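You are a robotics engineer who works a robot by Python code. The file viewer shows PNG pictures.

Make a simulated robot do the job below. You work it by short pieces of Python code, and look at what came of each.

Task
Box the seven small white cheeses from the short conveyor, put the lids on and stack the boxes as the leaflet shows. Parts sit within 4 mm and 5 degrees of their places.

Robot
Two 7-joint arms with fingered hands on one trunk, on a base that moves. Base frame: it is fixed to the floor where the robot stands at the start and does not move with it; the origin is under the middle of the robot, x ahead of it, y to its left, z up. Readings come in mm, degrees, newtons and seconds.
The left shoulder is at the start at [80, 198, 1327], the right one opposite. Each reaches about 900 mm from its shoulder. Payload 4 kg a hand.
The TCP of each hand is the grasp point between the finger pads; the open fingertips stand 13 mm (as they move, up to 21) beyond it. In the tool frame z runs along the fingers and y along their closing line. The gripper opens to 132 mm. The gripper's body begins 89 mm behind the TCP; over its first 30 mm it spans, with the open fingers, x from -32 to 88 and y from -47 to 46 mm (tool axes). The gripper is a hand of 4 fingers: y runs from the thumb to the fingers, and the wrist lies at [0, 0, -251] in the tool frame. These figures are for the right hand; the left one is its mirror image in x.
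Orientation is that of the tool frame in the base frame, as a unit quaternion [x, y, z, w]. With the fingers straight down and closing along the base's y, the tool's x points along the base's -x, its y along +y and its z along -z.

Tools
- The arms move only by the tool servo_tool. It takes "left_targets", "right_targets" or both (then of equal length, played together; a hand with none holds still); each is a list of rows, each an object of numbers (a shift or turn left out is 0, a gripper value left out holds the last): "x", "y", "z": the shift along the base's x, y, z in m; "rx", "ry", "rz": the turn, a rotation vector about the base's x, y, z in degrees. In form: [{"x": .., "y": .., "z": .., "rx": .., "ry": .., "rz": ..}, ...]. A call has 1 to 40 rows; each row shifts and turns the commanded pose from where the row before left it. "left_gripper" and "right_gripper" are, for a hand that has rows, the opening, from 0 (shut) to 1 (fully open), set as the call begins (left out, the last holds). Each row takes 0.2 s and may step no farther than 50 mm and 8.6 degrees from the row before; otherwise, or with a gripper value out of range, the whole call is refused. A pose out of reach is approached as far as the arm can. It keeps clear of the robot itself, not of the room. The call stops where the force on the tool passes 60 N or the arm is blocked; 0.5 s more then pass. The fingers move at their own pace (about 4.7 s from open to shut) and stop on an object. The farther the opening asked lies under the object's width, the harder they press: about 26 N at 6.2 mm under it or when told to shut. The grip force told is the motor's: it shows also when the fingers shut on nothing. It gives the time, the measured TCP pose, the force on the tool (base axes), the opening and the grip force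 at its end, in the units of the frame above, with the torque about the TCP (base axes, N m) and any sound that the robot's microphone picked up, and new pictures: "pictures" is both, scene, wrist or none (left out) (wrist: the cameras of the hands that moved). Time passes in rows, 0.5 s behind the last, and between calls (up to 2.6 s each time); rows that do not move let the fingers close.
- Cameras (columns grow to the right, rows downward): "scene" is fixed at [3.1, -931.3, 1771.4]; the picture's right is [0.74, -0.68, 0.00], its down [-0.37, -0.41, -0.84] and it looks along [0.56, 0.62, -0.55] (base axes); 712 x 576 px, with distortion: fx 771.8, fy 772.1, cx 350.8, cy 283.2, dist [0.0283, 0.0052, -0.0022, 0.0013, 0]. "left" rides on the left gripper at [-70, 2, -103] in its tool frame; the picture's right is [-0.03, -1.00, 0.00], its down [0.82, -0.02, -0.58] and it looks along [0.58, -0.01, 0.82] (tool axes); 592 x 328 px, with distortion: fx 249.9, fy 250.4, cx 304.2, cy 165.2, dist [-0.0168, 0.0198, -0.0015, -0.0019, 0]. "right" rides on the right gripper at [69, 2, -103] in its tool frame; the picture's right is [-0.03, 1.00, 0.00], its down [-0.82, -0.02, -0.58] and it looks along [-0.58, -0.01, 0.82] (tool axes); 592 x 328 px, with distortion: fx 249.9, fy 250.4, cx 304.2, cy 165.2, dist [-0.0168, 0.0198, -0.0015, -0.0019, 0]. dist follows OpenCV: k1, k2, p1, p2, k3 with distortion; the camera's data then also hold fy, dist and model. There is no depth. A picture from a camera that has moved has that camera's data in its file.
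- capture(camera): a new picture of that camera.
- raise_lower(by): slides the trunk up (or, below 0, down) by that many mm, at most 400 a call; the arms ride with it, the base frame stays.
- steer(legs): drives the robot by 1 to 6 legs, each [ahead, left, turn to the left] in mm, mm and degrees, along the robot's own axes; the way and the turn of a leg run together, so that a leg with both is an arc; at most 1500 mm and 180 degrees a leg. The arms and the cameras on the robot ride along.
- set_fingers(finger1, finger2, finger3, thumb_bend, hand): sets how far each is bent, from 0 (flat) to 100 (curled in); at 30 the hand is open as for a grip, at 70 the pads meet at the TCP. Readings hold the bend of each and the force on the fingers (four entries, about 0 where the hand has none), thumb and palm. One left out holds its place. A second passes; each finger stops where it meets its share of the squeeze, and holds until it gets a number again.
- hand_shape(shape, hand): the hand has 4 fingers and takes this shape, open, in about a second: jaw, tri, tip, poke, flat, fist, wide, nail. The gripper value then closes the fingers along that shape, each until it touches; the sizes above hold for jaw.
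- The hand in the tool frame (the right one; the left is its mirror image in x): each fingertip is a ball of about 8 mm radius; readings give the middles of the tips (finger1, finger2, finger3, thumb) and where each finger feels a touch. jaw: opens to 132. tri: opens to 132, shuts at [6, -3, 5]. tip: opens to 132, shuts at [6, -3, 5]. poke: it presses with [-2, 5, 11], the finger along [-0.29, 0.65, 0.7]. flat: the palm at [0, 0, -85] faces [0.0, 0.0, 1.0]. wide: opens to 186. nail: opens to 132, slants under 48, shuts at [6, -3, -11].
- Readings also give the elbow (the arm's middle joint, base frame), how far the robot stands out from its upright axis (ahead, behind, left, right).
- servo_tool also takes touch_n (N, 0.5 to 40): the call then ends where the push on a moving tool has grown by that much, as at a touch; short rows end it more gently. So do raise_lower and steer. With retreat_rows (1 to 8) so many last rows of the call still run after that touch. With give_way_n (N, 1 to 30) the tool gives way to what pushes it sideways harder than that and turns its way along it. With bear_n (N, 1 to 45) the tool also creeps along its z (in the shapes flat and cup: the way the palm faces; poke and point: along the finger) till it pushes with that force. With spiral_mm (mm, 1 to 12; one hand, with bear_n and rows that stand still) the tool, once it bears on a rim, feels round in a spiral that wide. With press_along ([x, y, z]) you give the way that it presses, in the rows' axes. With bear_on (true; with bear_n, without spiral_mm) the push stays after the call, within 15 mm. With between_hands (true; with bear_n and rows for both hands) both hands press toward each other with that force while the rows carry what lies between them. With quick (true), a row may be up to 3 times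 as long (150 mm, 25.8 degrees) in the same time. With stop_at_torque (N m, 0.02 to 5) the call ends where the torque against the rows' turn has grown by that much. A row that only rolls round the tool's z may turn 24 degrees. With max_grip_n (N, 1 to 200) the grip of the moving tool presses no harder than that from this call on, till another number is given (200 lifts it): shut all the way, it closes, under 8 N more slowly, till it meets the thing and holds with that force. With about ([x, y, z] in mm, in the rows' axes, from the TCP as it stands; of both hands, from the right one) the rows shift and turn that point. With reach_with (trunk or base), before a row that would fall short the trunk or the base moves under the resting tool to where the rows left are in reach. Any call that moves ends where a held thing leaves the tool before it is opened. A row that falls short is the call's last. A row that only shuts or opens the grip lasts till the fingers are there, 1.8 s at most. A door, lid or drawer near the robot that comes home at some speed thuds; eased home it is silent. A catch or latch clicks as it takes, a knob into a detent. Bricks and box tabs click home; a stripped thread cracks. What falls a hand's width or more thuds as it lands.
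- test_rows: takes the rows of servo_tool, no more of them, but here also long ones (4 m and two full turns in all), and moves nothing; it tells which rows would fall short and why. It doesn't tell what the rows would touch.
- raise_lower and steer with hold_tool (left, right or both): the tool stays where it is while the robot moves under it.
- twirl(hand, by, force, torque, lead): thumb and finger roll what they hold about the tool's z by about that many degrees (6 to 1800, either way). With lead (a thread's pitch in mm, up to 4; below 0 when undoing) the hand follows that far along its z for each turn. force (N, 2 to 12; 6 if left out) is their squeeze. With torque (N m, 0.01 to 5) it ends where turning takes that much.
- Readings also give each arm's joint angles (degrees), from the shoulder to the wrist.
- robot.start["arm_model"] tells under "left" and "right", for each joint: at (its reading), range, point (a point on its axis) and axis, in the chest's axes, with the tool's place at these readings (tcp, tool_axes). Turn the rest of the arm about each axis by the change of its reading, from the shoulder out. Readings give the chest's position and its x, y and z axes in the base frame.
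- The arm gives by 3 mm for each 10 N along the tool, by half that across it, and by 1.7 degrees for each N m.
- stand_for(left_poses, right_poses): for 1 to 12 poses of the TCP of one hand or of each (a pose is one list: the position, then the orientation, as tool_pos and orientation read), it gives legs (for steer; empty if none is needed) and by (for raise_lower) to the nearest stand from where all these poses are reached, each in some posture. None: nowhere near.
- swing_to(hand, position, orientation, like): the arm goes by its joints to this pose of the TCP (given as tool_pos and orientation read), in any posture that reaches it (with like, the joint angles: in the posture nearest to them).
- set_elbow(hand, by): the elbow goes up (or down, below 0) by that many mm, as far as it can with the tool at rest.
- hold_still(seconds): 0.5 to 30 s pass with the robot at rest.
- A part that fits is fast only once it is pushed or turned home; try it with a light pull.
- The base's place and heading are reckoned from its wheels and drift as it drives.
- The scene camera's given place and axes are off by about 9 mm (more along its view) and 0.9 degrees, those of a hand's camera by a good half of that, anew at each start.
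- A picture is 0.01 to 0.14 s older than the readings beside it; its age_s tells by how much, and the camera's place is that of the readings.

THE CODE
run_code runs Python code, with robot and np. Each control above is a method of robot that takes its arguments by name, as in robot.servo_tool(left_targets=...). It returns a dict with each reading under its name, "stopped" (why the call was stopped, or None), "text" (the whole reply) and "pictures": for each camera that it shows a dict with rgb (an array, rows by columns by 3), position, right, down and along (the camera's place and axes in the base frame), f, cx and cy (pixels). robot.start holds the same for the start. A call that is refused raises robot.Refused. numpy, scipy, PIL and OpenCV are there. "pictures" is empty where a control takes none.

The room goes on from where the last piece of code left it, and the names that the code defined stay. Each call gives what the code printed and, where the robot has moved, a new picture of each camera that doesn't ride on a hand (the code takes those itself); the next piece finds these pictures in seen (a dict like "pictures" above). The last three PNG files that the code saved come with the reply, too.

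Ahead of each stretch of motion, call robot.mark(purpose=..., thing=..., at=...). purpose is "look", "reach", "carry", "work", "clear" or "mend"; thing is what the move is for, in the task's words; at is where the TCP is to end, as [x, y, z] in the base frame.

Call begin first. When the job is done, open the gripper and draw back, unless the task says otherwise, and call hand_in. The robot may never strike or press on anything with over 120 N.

Request:
begin()

```text
The code runs in /workdir/runs/start0.
clock: 0.0
left_tool_pos: [589.5, 239.1, 987.6]
left_orientation: [0.0, 1.0, 0.001, 0.0]
left_force: [-0.8, 0.4, 0.5]
left_torque: [0.0, 0.01, 0.01]
left_grip_width: 131.9
left_gripper_force: 0.0
left_shape: jaw
left_bend: [30.0, 30.0, 30.0, 30.0]
left_finger forces: [0.1, 0.0, 0.0, 0.0, 0.1, 0.0]
left_fingertips: [[-18.5, 74.1, 5.2], [17.3, 73.6, 4.9], [17.7, -74.0, 5.0], [-17.4, -73.8, 5.1]]
left_joint angles: [4.6, 18.5, 46.9, 52.0, 71.5, -161.0, 156.9]
left_elbow: [300.3, 213.9, 1127.0]
right_tool_pos: [334.9, -196.8, 987.9]
right_orientation: [0.0, 1.0, 0.0, -0.001]
right_force: [-0.1, -0.3, -0.2]
right_torque: [0.01, -0.03, -0.01]
right_grip_width: 132.1
right_gripper_force: 0.0
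right_shape: jaw
right_bend: [30.0, 30.0, 30.0, 30.0]
right_finger forces: [0.1, 0.0, 0.0, 0.0, 0.1, 0.1]
right_fingertips: [[17.8, 74.0, 4.4], [-18.2, 74.7, 5.3], [-18.3, -74.6, 5.6], [17.7, -74.4, 4.7]]
right_joint angles: [0.0, -63.8, 94.6, 87.2, 105.9, 163.7, 16.0]
right_elbow: [45.6, -198.2, 1127.8]
trunk travel left (down, up): [-737.0, 103.0]
robot x, y, heading: [0.2, 1.0, -0.0]
stands out: [684.0, 275.0, 322.0, 280.0]
chest position: [2.6, -0.3, 1327.5]
chest axes: [[1.0, 0.0, -0.0019], [0.0, 1.0, -0.0001], [0.0019, 0.0001, 1.0]]
at 0 s; pictures: scene
```

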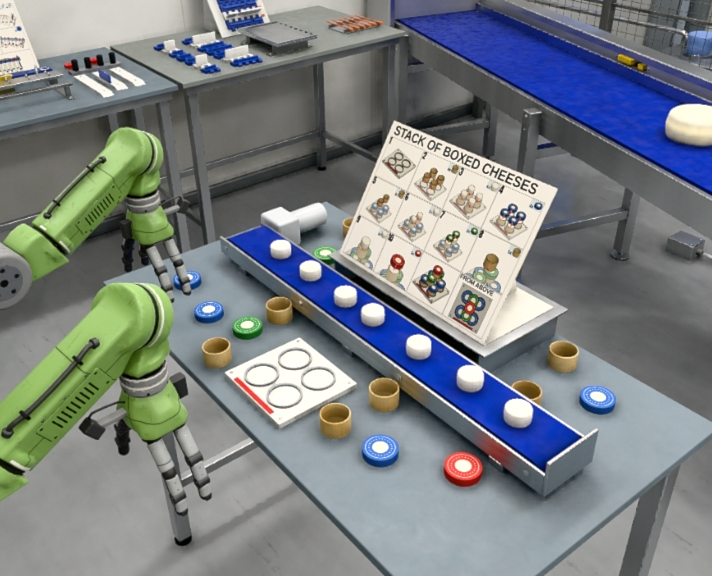

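```python
import cv2, os
from PIL import Image
print(robot.start.keys())
print(os.getcwd())
def save(p,name,scale=1,box=None):
    a=p['rgb'] if isinstance(p,dict) else p
    im=Image.fromarray(np.asarray(a).astype(np.uint8))
    if box: im=im.crop(box)
    if scale!=1: im=im.resize((int(im.width*scale),int(im.height*scale)),Image.LANCZOS)
    im.save(name)
s=robot.capture(camera='scene')
print(s.keys(), s['text'])
S=s['pictures']['scene']
print({k:v for k,v in S.items() if k!='rgb'})
save(S,'leaf.png',5,(330,110,570,350))
l=robot.capture(camera='left')['pictures']['left']
r=robot.capture(camera='right')['pictures']['right']
print({k:v for k,v in l.items() if k!='rgb'})
print({k:v for k,v in r.items() if k!='rgb'})
save(l,'l.png',2);save(r,'r.png',2)
print(robot.start['arm_model'])
```

```text
dict_keys(['stopped', 'text', 'clock', 'left_tool_pos', 'left_orientation', 'left_force', 'left_torque', 'left_grip_width', 'left_gripper_force', 'left_shape', 'left_bend', 'left_finger forces', 'left_fingertips', 'left_joint angles', 'left_elbow', 'right_tool_pos', 'right_orientation', 'right_force', 'right_torque', 'right_grip_width', 'right_gripper_force', 'right_shape', 'right_bend', 'right_finger forces', 'right_fingertips', 'right_joint angles', 'right_elbow', 'trunk travel left (down, up)', 'robot x, y, heading', 'stands out', 'chest position', 'chest axes', 'pictures', 'arm_model'])
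/workdir/runs/start0
dict_keys(['stopped', 'text', 'taken', 'pictures']) taken
{'position': array([   3.1, -931.3, 1771.4]), 'right': array([ 0.7378, -0.675 ,  0.    ]), 'down': array([-0.3708, -0.4054, -0.8356]), 'along': array([ 0.564 ,  0.6165, -0.5494]), 'f': 771.8, 'cx': 350.8, 'cy': 283.2, 'fy': 772.1, 'dist': array([ 0.0283,  0.0052, -0.0022,  0.0013,  0.    ]), 'model': 'radial', 'age_s': 0.056}
{'position': array([ 658.9,  241.3, 1089.6]), 'right': array([ 0.0262, -0.9997, -0.001 ]), 'down': array([-0.8164, -0.022 ,  0.577 ]), 'along': array([-0.5768, -0.0143, -0.8168]), 'f': 249.9, 'cx': 304.2, 'cy': 165.2, 'fy': 250.4, 'dist': array([-0.0168,  0.0198, -0.0015, -0.0019,  0.    ]), 'model': 'radial', 'age_s': 0.039}
{'position': array([ 265.4, -195.2, 1090. ]), 'right': array([ 2.540e-02,  9.997e-01, -3.000e-04]), 'down': array([ 0.8167, -0.0206,  0.5767]), 'along': array([ 0.5765, -0.0149, -0.817 ]), 'f': 249.9, 'cx': 304.2, 'cy': 165.2, 'fy': 250.4, 'dist': array([-0.0168,  0.0198, -0.0015, -0.0019,  0.    ]), 'model': 'radial', 'age_s': 0.018}
{'left': {'at': [4.58, 18.5, 46.91, 51.98, 71.46, -160.97, 156.87], 'range': [[-107.0, 107.0], [-66.0, 124.0], [-26.0, 95.0], [2.0, 147.0], [-164.0, 164.0], [-164.0, 164.0], [-172.0, 172.0]], 'point': [[77.4, 197.4, 100.4], [77.5, 197.4, 0.3], [131.0, 201.7, -158.9], [298.2, 215.0, -195.7], [401.1, 223.3, -182.5], [584.6, 238.0, -86.7], [584.8, 238.0, -156.7]], 'axis': [[-0.0019, -0.0001, 1.0], [0.0798, -0.9968, 0.0], [0.0798, -0.9968, 0.0], [0.0798, -0.9968, 0.0], [-0.8842, -0.0708, -0.4617], [-0.7981, -0.3401, 0.4973], [-0.0034, -0.0004, 1.0]], 'slides': [False, False, False, False, False, False, False], 'tcp': [585.4, 238.1, -338.1], 'tool_axes': [[-1.0, 0.0002, -0.0034], [0.0002, 1.0, 0.0004], [0.0034, 0.0004, -1.0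]]}, 'right': {'at': [-0.04, -63.81, 94.64, 87.23, 105.94, 163.74, 15.98], 'range': [[-107.0, 107.0], [-66.0, 124.0], [-26.0, 95.0], [2.0, 147.0], [-164.0, 164.0], [-164.0, 164.0], [-172.0, 172.0]], 'point': [[77.4, -197.7, 100.3], [77.5, -197.7, 0.3], [-73.0, -197.8, -74.1], [44.2, -197.7, -199.7], [147.3, -197.6, -185.3], [330.2, -197.5, -87.4], [330.4, -197.5, -157.4]], 'axis': [[0.0019, 0.0001, -1.0], [0.0006, -1.0, -0.0001], [0.0006, -1.0, -0.0001], [0.0006, -1.0, -0.0001], [0.8816, 0.0005, 0.472], [0.8338, 0.2385, -0.4979], [0.0027, 0.0002, -1.0]], 'slides': [False, False, False, False, False, False, False], 'tcp': [330.9, -197.5, -338.8], 'tool_axes': [[-1.0, 0.0, -0.0027], [0.0, 1.0, 0.0002], [0.0027, 0.0002, -1.0]]}}
at 0 s; pictures: leaf.png, l.png, r.png
```

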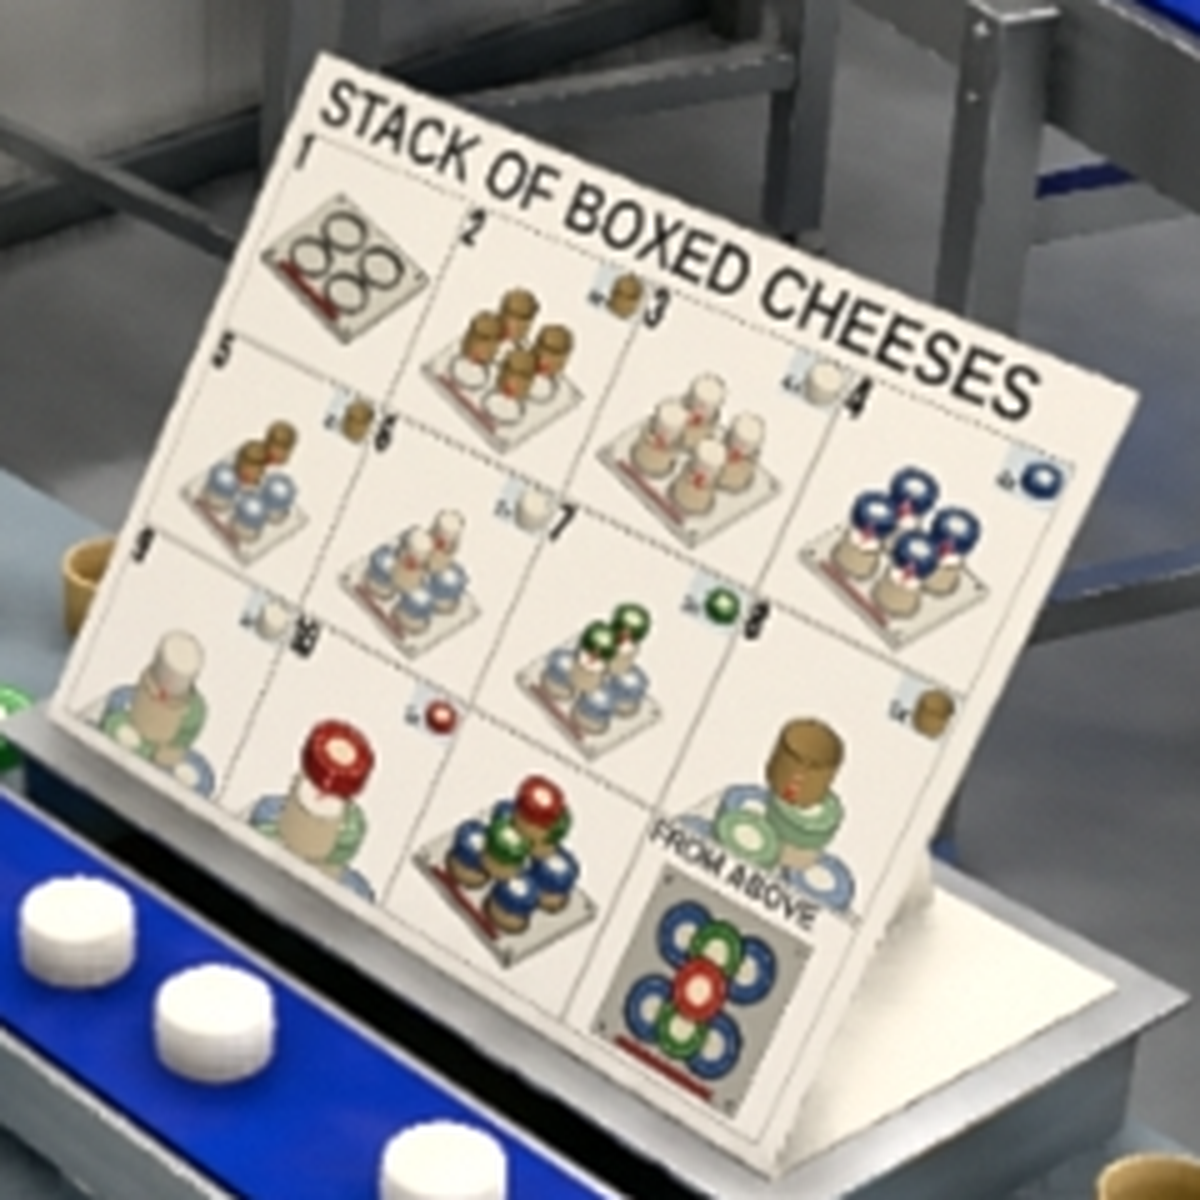

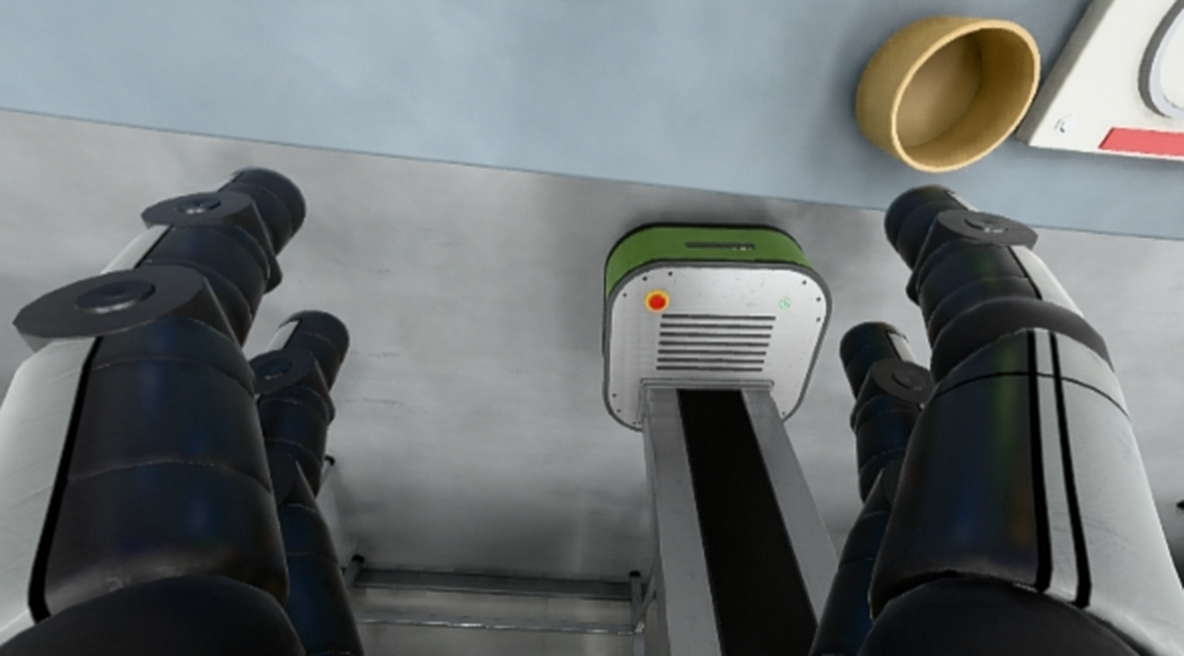

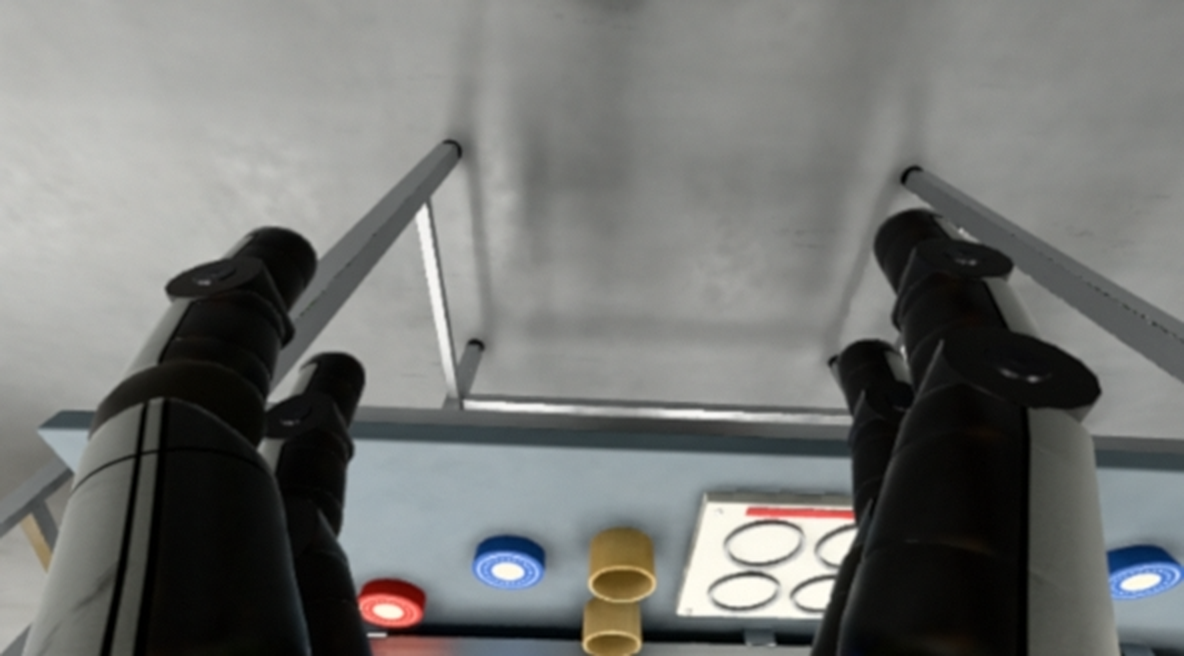

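```python
def cap(cam,n=1):
    ps=[robot.capture(camera=cam)['pictures'][cam] for _ in range(n)]
    p=dict(ps[0]); p['rgb']=np.mean([q['rgb'].astype(np.float32) for q in ps],0)
    return p
S=cap('scene',10); S0=S
L0=cap('left',5); R0=cap('right',5)
src=np.float32([[322,53],[1140,392],[778,1180],[48,715]])/5+np.float32([330,110])-0.4
dst=np.float32([[0,0],[1500,0],[1500,1200],[0,1200]])
H=cv2.getPerspectiveTransform(src,dst)
save(cv2.warpPerspective(S['rgb'],H,(1500,1200),flags=cv2.INTER_CUBIC).clip(0,255),'leaf.png')
save(S,'a.png',4,(150,190,430,450))
save(S,'b.png',4,(300,280,650,520))
```

```text
at 0 s; pictures: leaf.png, a.png, b.png
```

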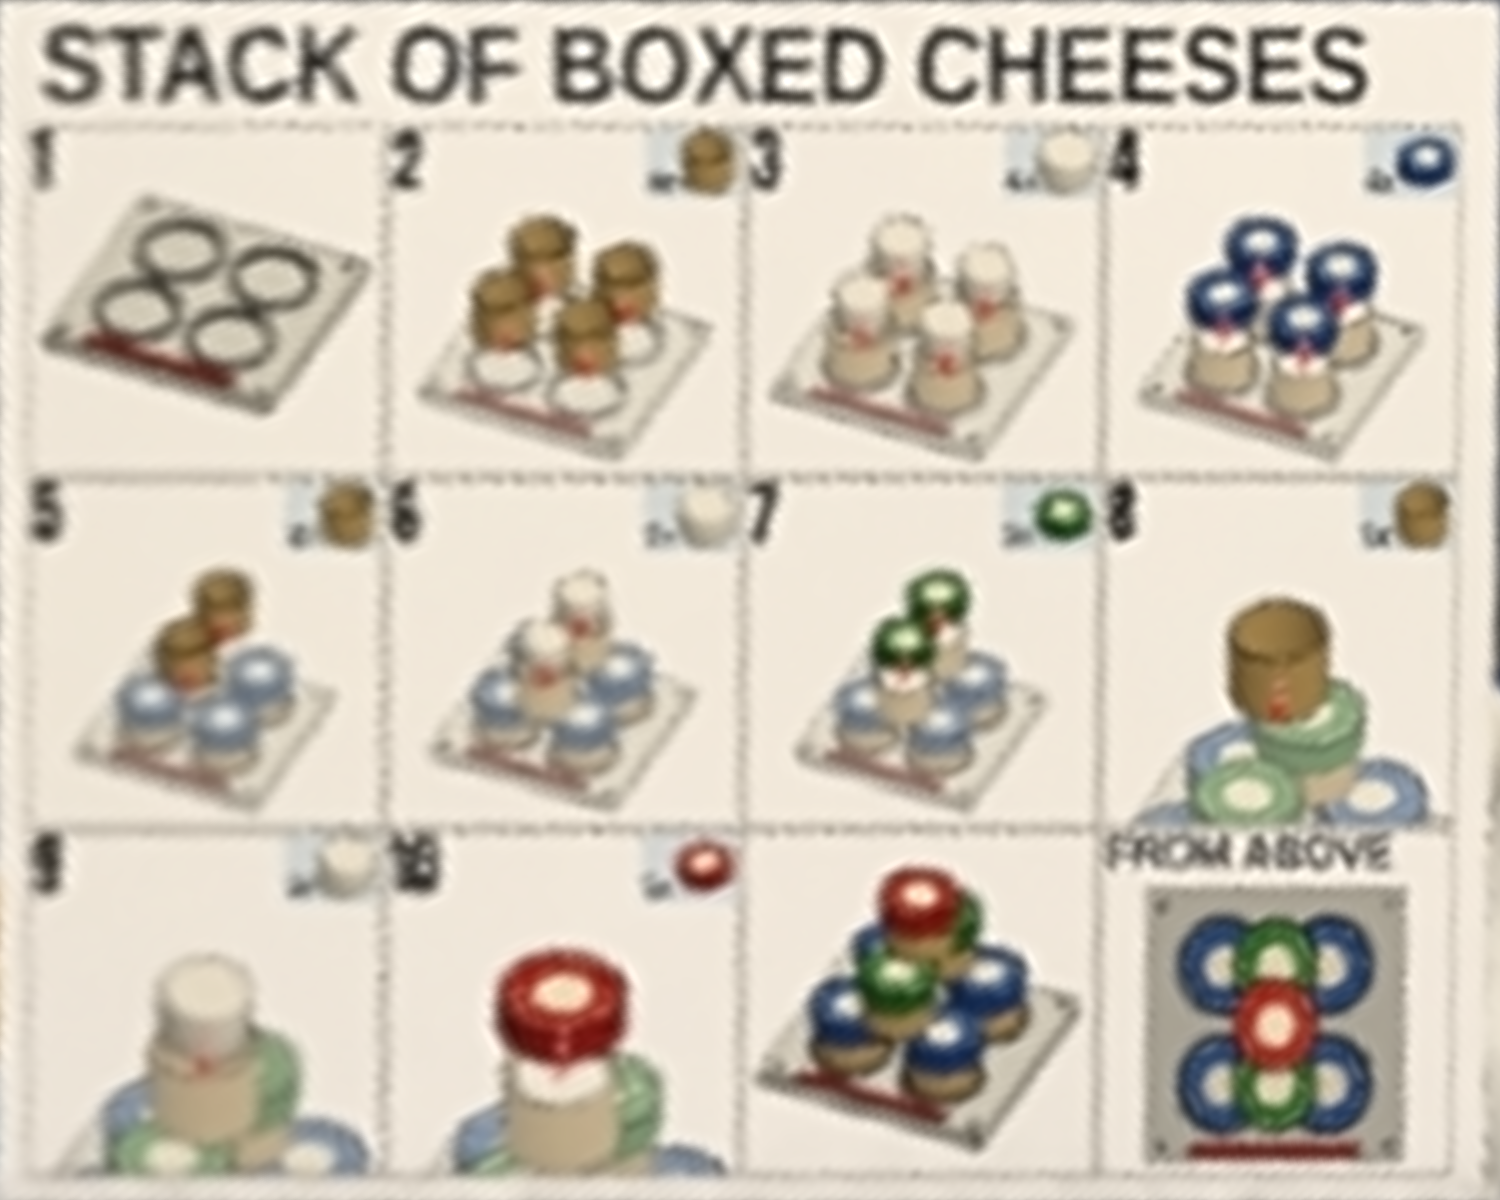

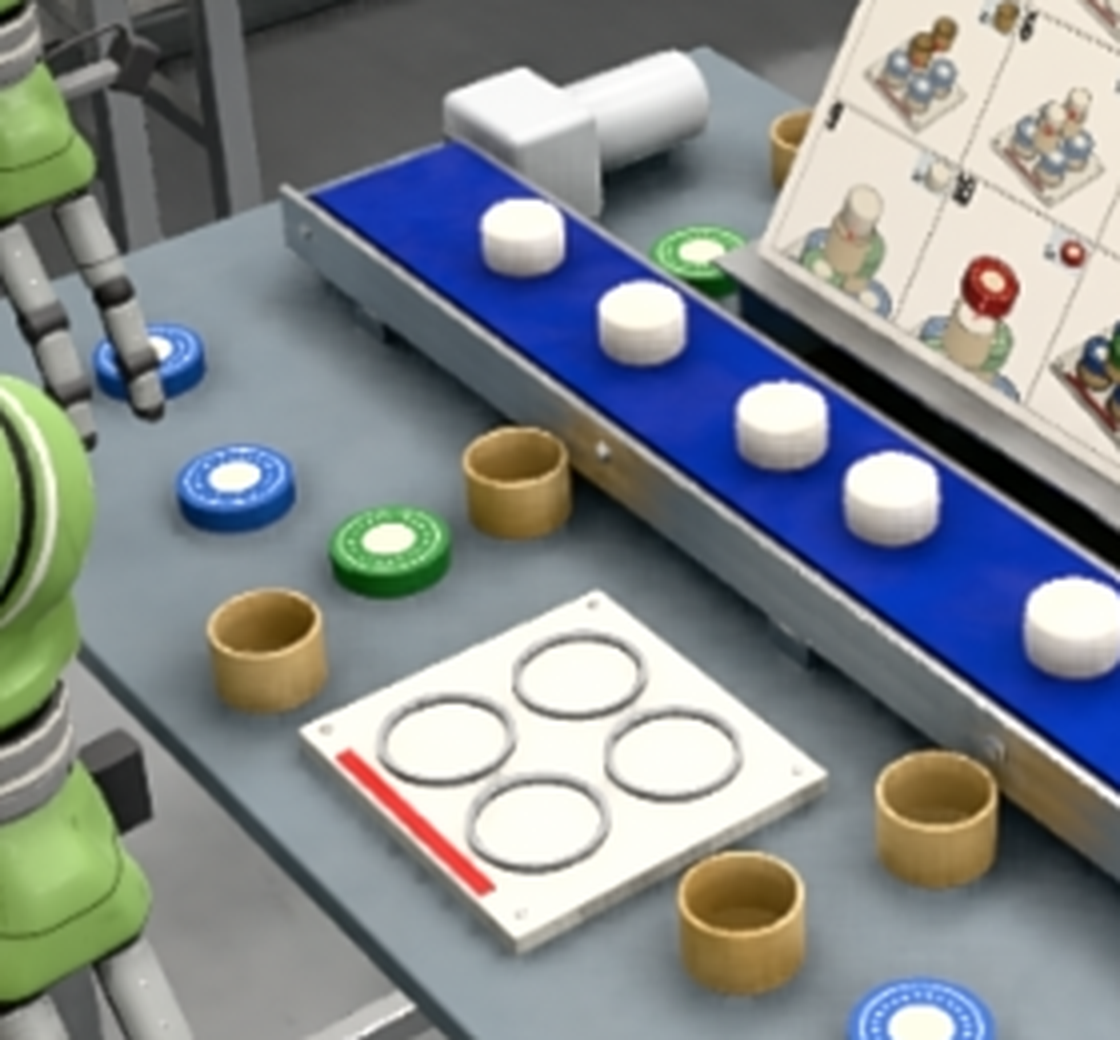

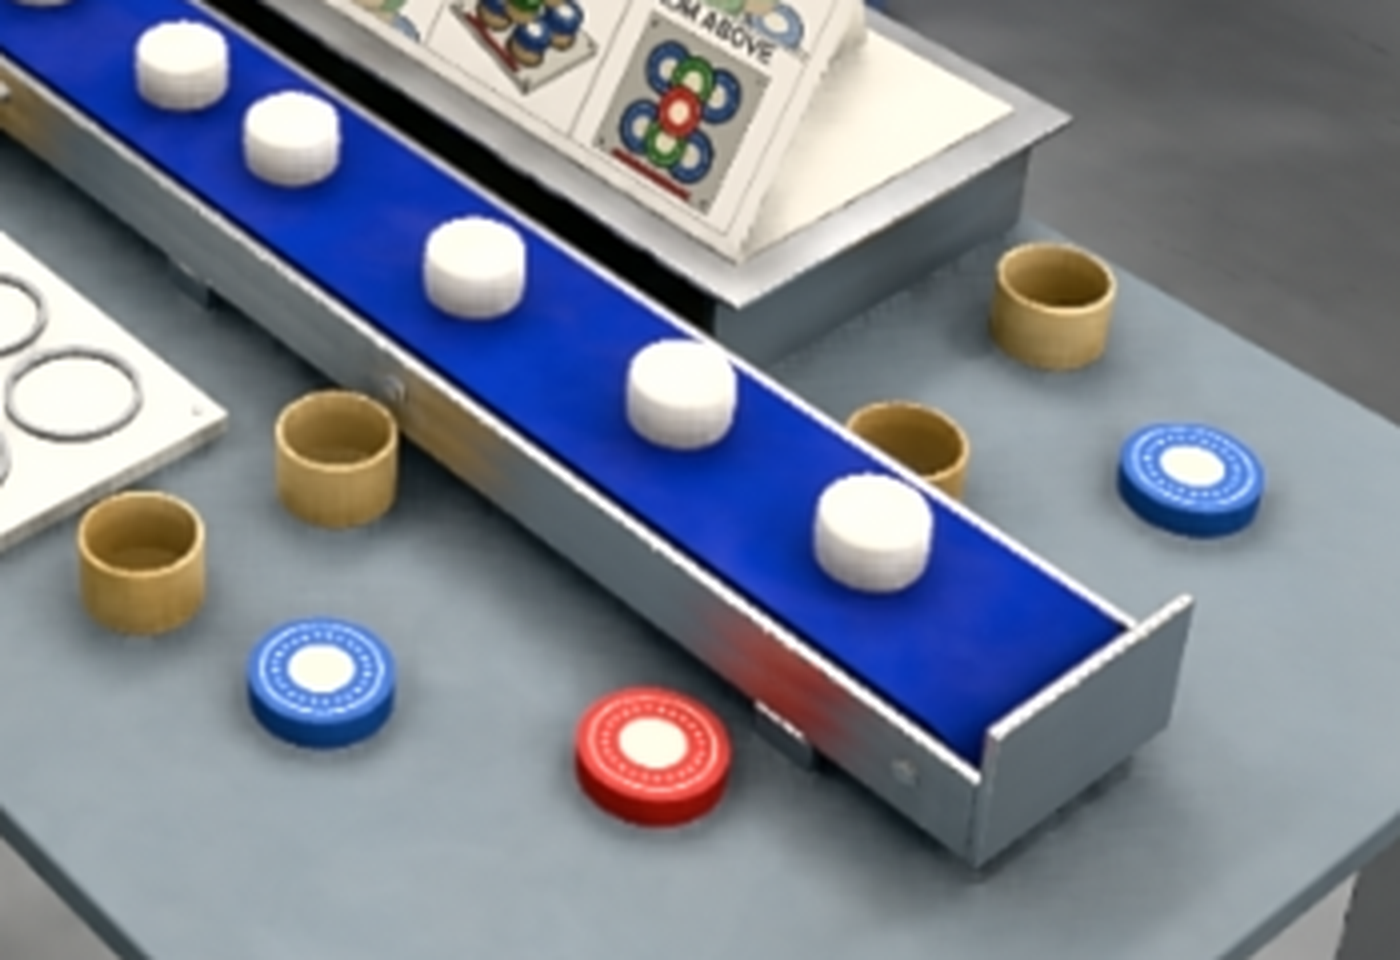

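```python
from scipy.spatial.transform import Rotation as Rot
from scipy.optimize import least_squares
np.set_printoptions(precision=1,suppress=True,linewidth=160)
def Kd(p): return np.array([[p['f'],0,p['cx']],[0,p['fy'],p['cy']],[0,0,1.]]),np.array(p['dist'],float)
def Rm(p):
    M=np.array([p['right'],p['down'],p['along']],float)
    u,_,v=np.linalg.svd(M); return u@v
def ray(p,uv):
    K,d=Kd(p); n=cv2.undistortPoints(np.array(uv,float).reshape(-1,1,2),K,d).reshape(-1,2)
    r=np.c_[n,np.ones(len(n))]@Rm(p); r/=np.linalg.norm(r,axis=1)[:,None]
    return r if np.ndim(uv)>1 else r[0]
def proj(p,X):
    X=np.array(X,float); c=(X.reshape(-1,3)-p['position'])@Rm(p).T
    x=c[:,0]/c[:,2]; y=c[:,1]/c[:,2]; k1,k2,p1,p2,k3=p['dist']; r2=x*x+y*y; g=1+k1*r2+k2*r2*r2
    o=np.c_[p['f']*(x*g+2*p1*x*y+p2*(r2+2*x*x))+p['cx'],p['fy']*(y*g+p1*(r2+2*y*y)+2*p2*x*y)+p['cy']]
    return o if X.ndim>1 else o[0]
def onz(p,uv,z):
    r=ray(p,uv); t=(z-p['position'][2])/r[...,2]; return p['position']+r*np.expand_dims(t,-1)
def tri(obs):
    A=np.zeros((3,3));b=np.zeros(3)
    for p,uv in obs:
        r=ray(p,uv);M=np.eye(3)-np.outer(r,r);A+=M;b+=M@p['position']
    X=np.linalg.solve(A,b)
    return X,[round(float(np.linalg.norm(np.cross(X-p['position'],ray(p,uv)))),1) for p,uv in obs]
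a=lambda x,y:(150+(x+.5)/4-.5,190+(y+.5)/4-.5)
b=lambda x,y:(300+(x+.5)/4-.5,280+(y+.5)/4-.5)
h=lambda x,y:((x+.5)/2-.5,(y+.5)/2-.5)
print('screw NL',tri([(S,a(325,729)),(L0,h(1063,125))]))
print('boxA rim',tri([(S,a(266,624)),(L0,h(966,96))]))
print('blue lid',tri([(S,b(321,668)),(R0,h(508,571))]))
print('red lid',tri([(S,b(653,743)),(R0,h(386,610))]))
print('boxC rim',tri([(S,b(142,532)),(R0,h(622,584))]))
print('screw NR',tri([(S,a(520,913)),(R0,h(719,511))]))
print('screw FR',tri([(S,a(797,771)),(R0,h(688,610))]))
save(R0,'r.png',6,(170,230,440,328))
save(L0,'l.png',6,(410,0,592,110))
```

```text
screw NL (array([598.3,  34.8, 844.9]), [11.3, 11.3])
boxA rim (array([611.6,  97.5, 863.6]), [12.4, 12.4])
blue lid (array([ 652.8, -291.7,  864.8]), [8.9, 8.9])
red lid (array([ 720.5, -410.6,  863.5]), [7.0, 7.0])
boxC rim (array([ 635.8, -199.5,  886.3]), [8.7, 8.7])
screw NR (array([ 570.9, -130.4,  868.7]), [9.4, 9.4])
screw FR (array([ 718.2, -141.9,  867.6]), [8.3, 8.3])
at 0 s; pictures: r.png, l.png
```

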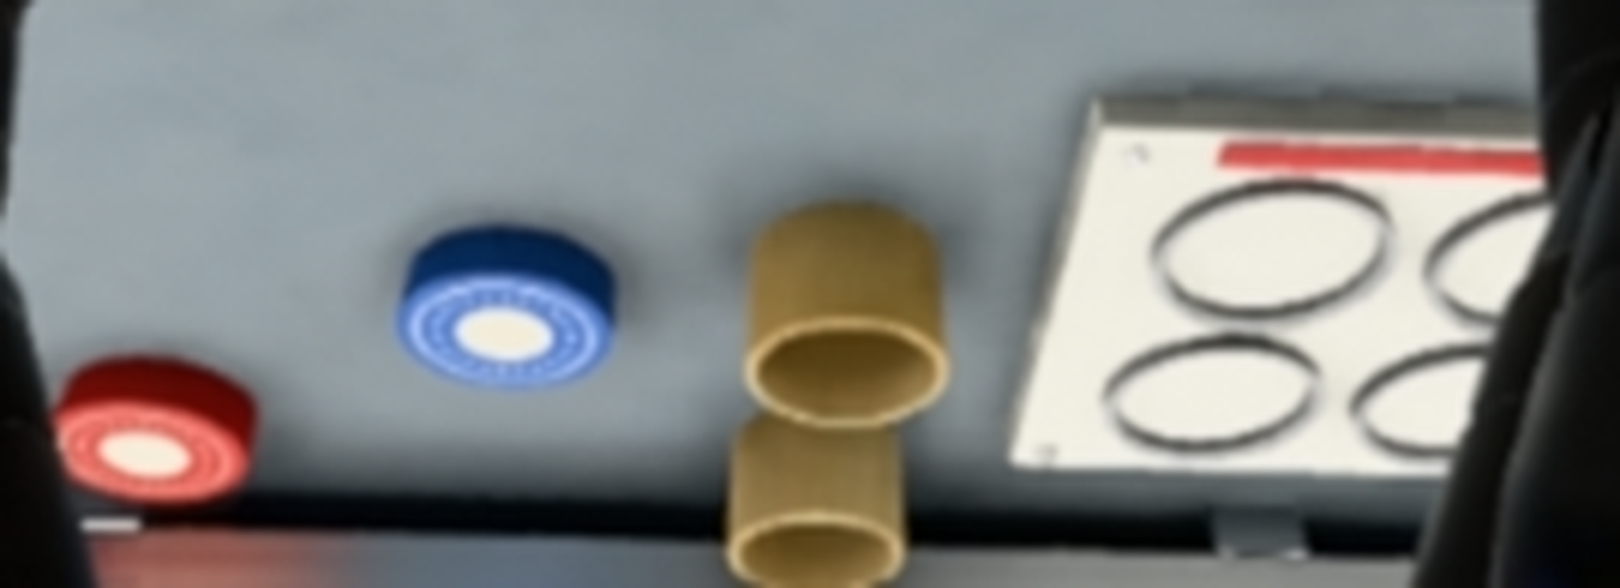

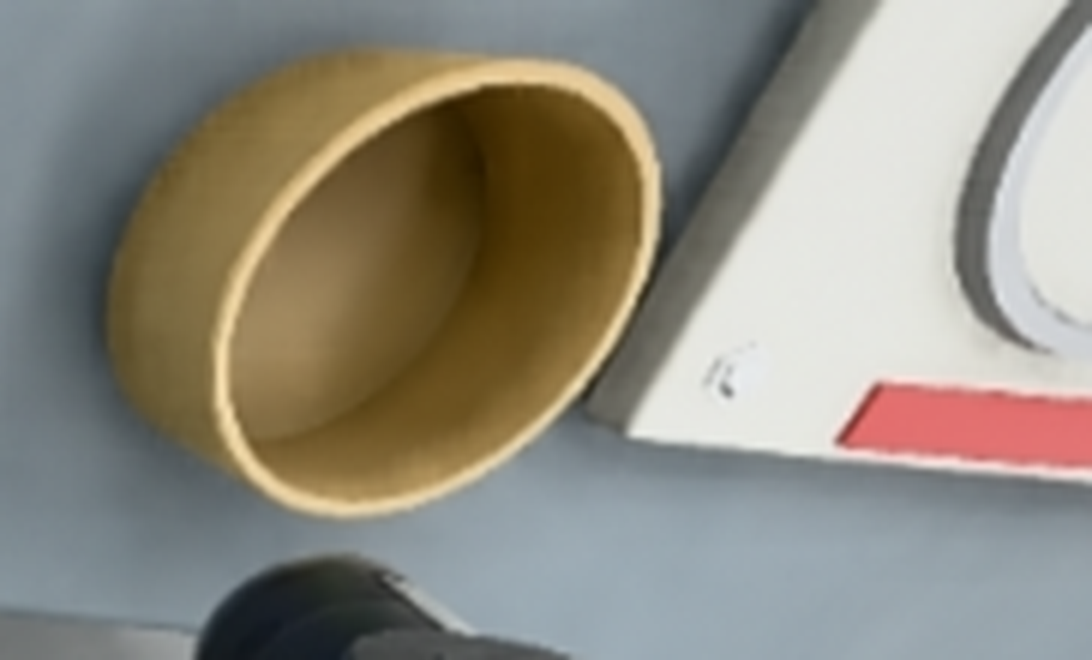

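```python
st=robot.start
def pose(st,hd): return np.array(st[hd+'_tool_pos'],float),Rot.from_quat(st[hd+'_orientation'])
def tips(st,hd):
    p,R=pose(st,hd); return p+R.apply(np.array(st[hd+'_fingertips']))
def view(p,name,box=None,scale=2,pts=(),lines=(),gamma=1,grid=0):
    A=np.asarray(p['rgb']).astype(np.float32)
    if box is None: box=(0,0,A.shape[1],A.shape[0])
    x0,y0,x1,y1=[int(v) for v in box]; x0=max(x0,0);y0=max(y0,0)
    A=A[y0:y1,x0:x1]; A=cv2.resize(A,None,fx=scale,fy=scale,interpolation=cv2.INTER_CUBIC).clip(0,255)
    A=np.ascontiguousarray((255*(A/255)**gamma).astype(np.uint8))
    T=lambda q:np.round(((np.array(q,float)-[x0,y0]+.5)*scale-.5)*16).clip(-1e6,1e6).astype(np.int32)
    if grid:
        for x in range((x0//grid+1)*grid,x1,grid):
            X=int(T([x,0])[0]/16); cv2.line(A,(X,0),(X,8),(255,255,0),1); cv2.putText(A,str(x),(X-12,22),0,.4,(255,255,0),1)
        for y in range((y0//grid+1)*grid,y1,grid):
            Y=int(T([0,y])[1]/16); cv2.line(A,(0,Y),(8,Y),(255,255,0),1); cv2.putText(A,str(y),(10,Y+4),0,.4,(255,255,0),1)
    for q in pts: cv2.circle(A,tuple(int(v) for v in T(q)),24,(255,0,255),-1,cv2.LINE_AA,4)
    for l in lines: cv2.polylines(A,[T(l)],False,(0,255,0),1,cv2.LINE_AA,4)
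    if name: Image.fromarray(A).save(name)
    return A
print(tips(st,'left'),tips(st,'right'))
print(proj(S,tips(st,'left')),proj(S,tips(st,'right')))
view(S,'a.png',(110,180,220,320),8,proj(S,tips(st,'left')),grid=10)
view(S,'b.png',(70,380,230,530),7,proj(S,tips(st,'right')),grid=10)
A=np.vstack([view(L0,None,None,2.5,proj(L0,tips(st,'left')),gamma=.6),view(R0,None,None,2.5,proj(R0,tips(st,'right')),gamma=.6)]);save(A,'c.png')
```

```text
[[608.  313.2 982.5]
 [572.2 312.7 982.8]
 [571.8 165.1 982.5]
 [606.9 165.3 982.4]] [[ 317.1 -122.8  983.5]
 [ 353.1 -122.1  982.6]
 [ 353.2 -271.4  982.3]
 [ 317.2 -271.2  983.2]]
[[153.5 248.2]
 [137.5 254.4]
 [177.7 285.2]
 [193.9 278.3]] [[131.8 432.4]
 [153.9 420.8]
 [211.6 478.2]
 [188.4 491.7]]
at 0 s; pictures: a.png, b.png, c.png
```

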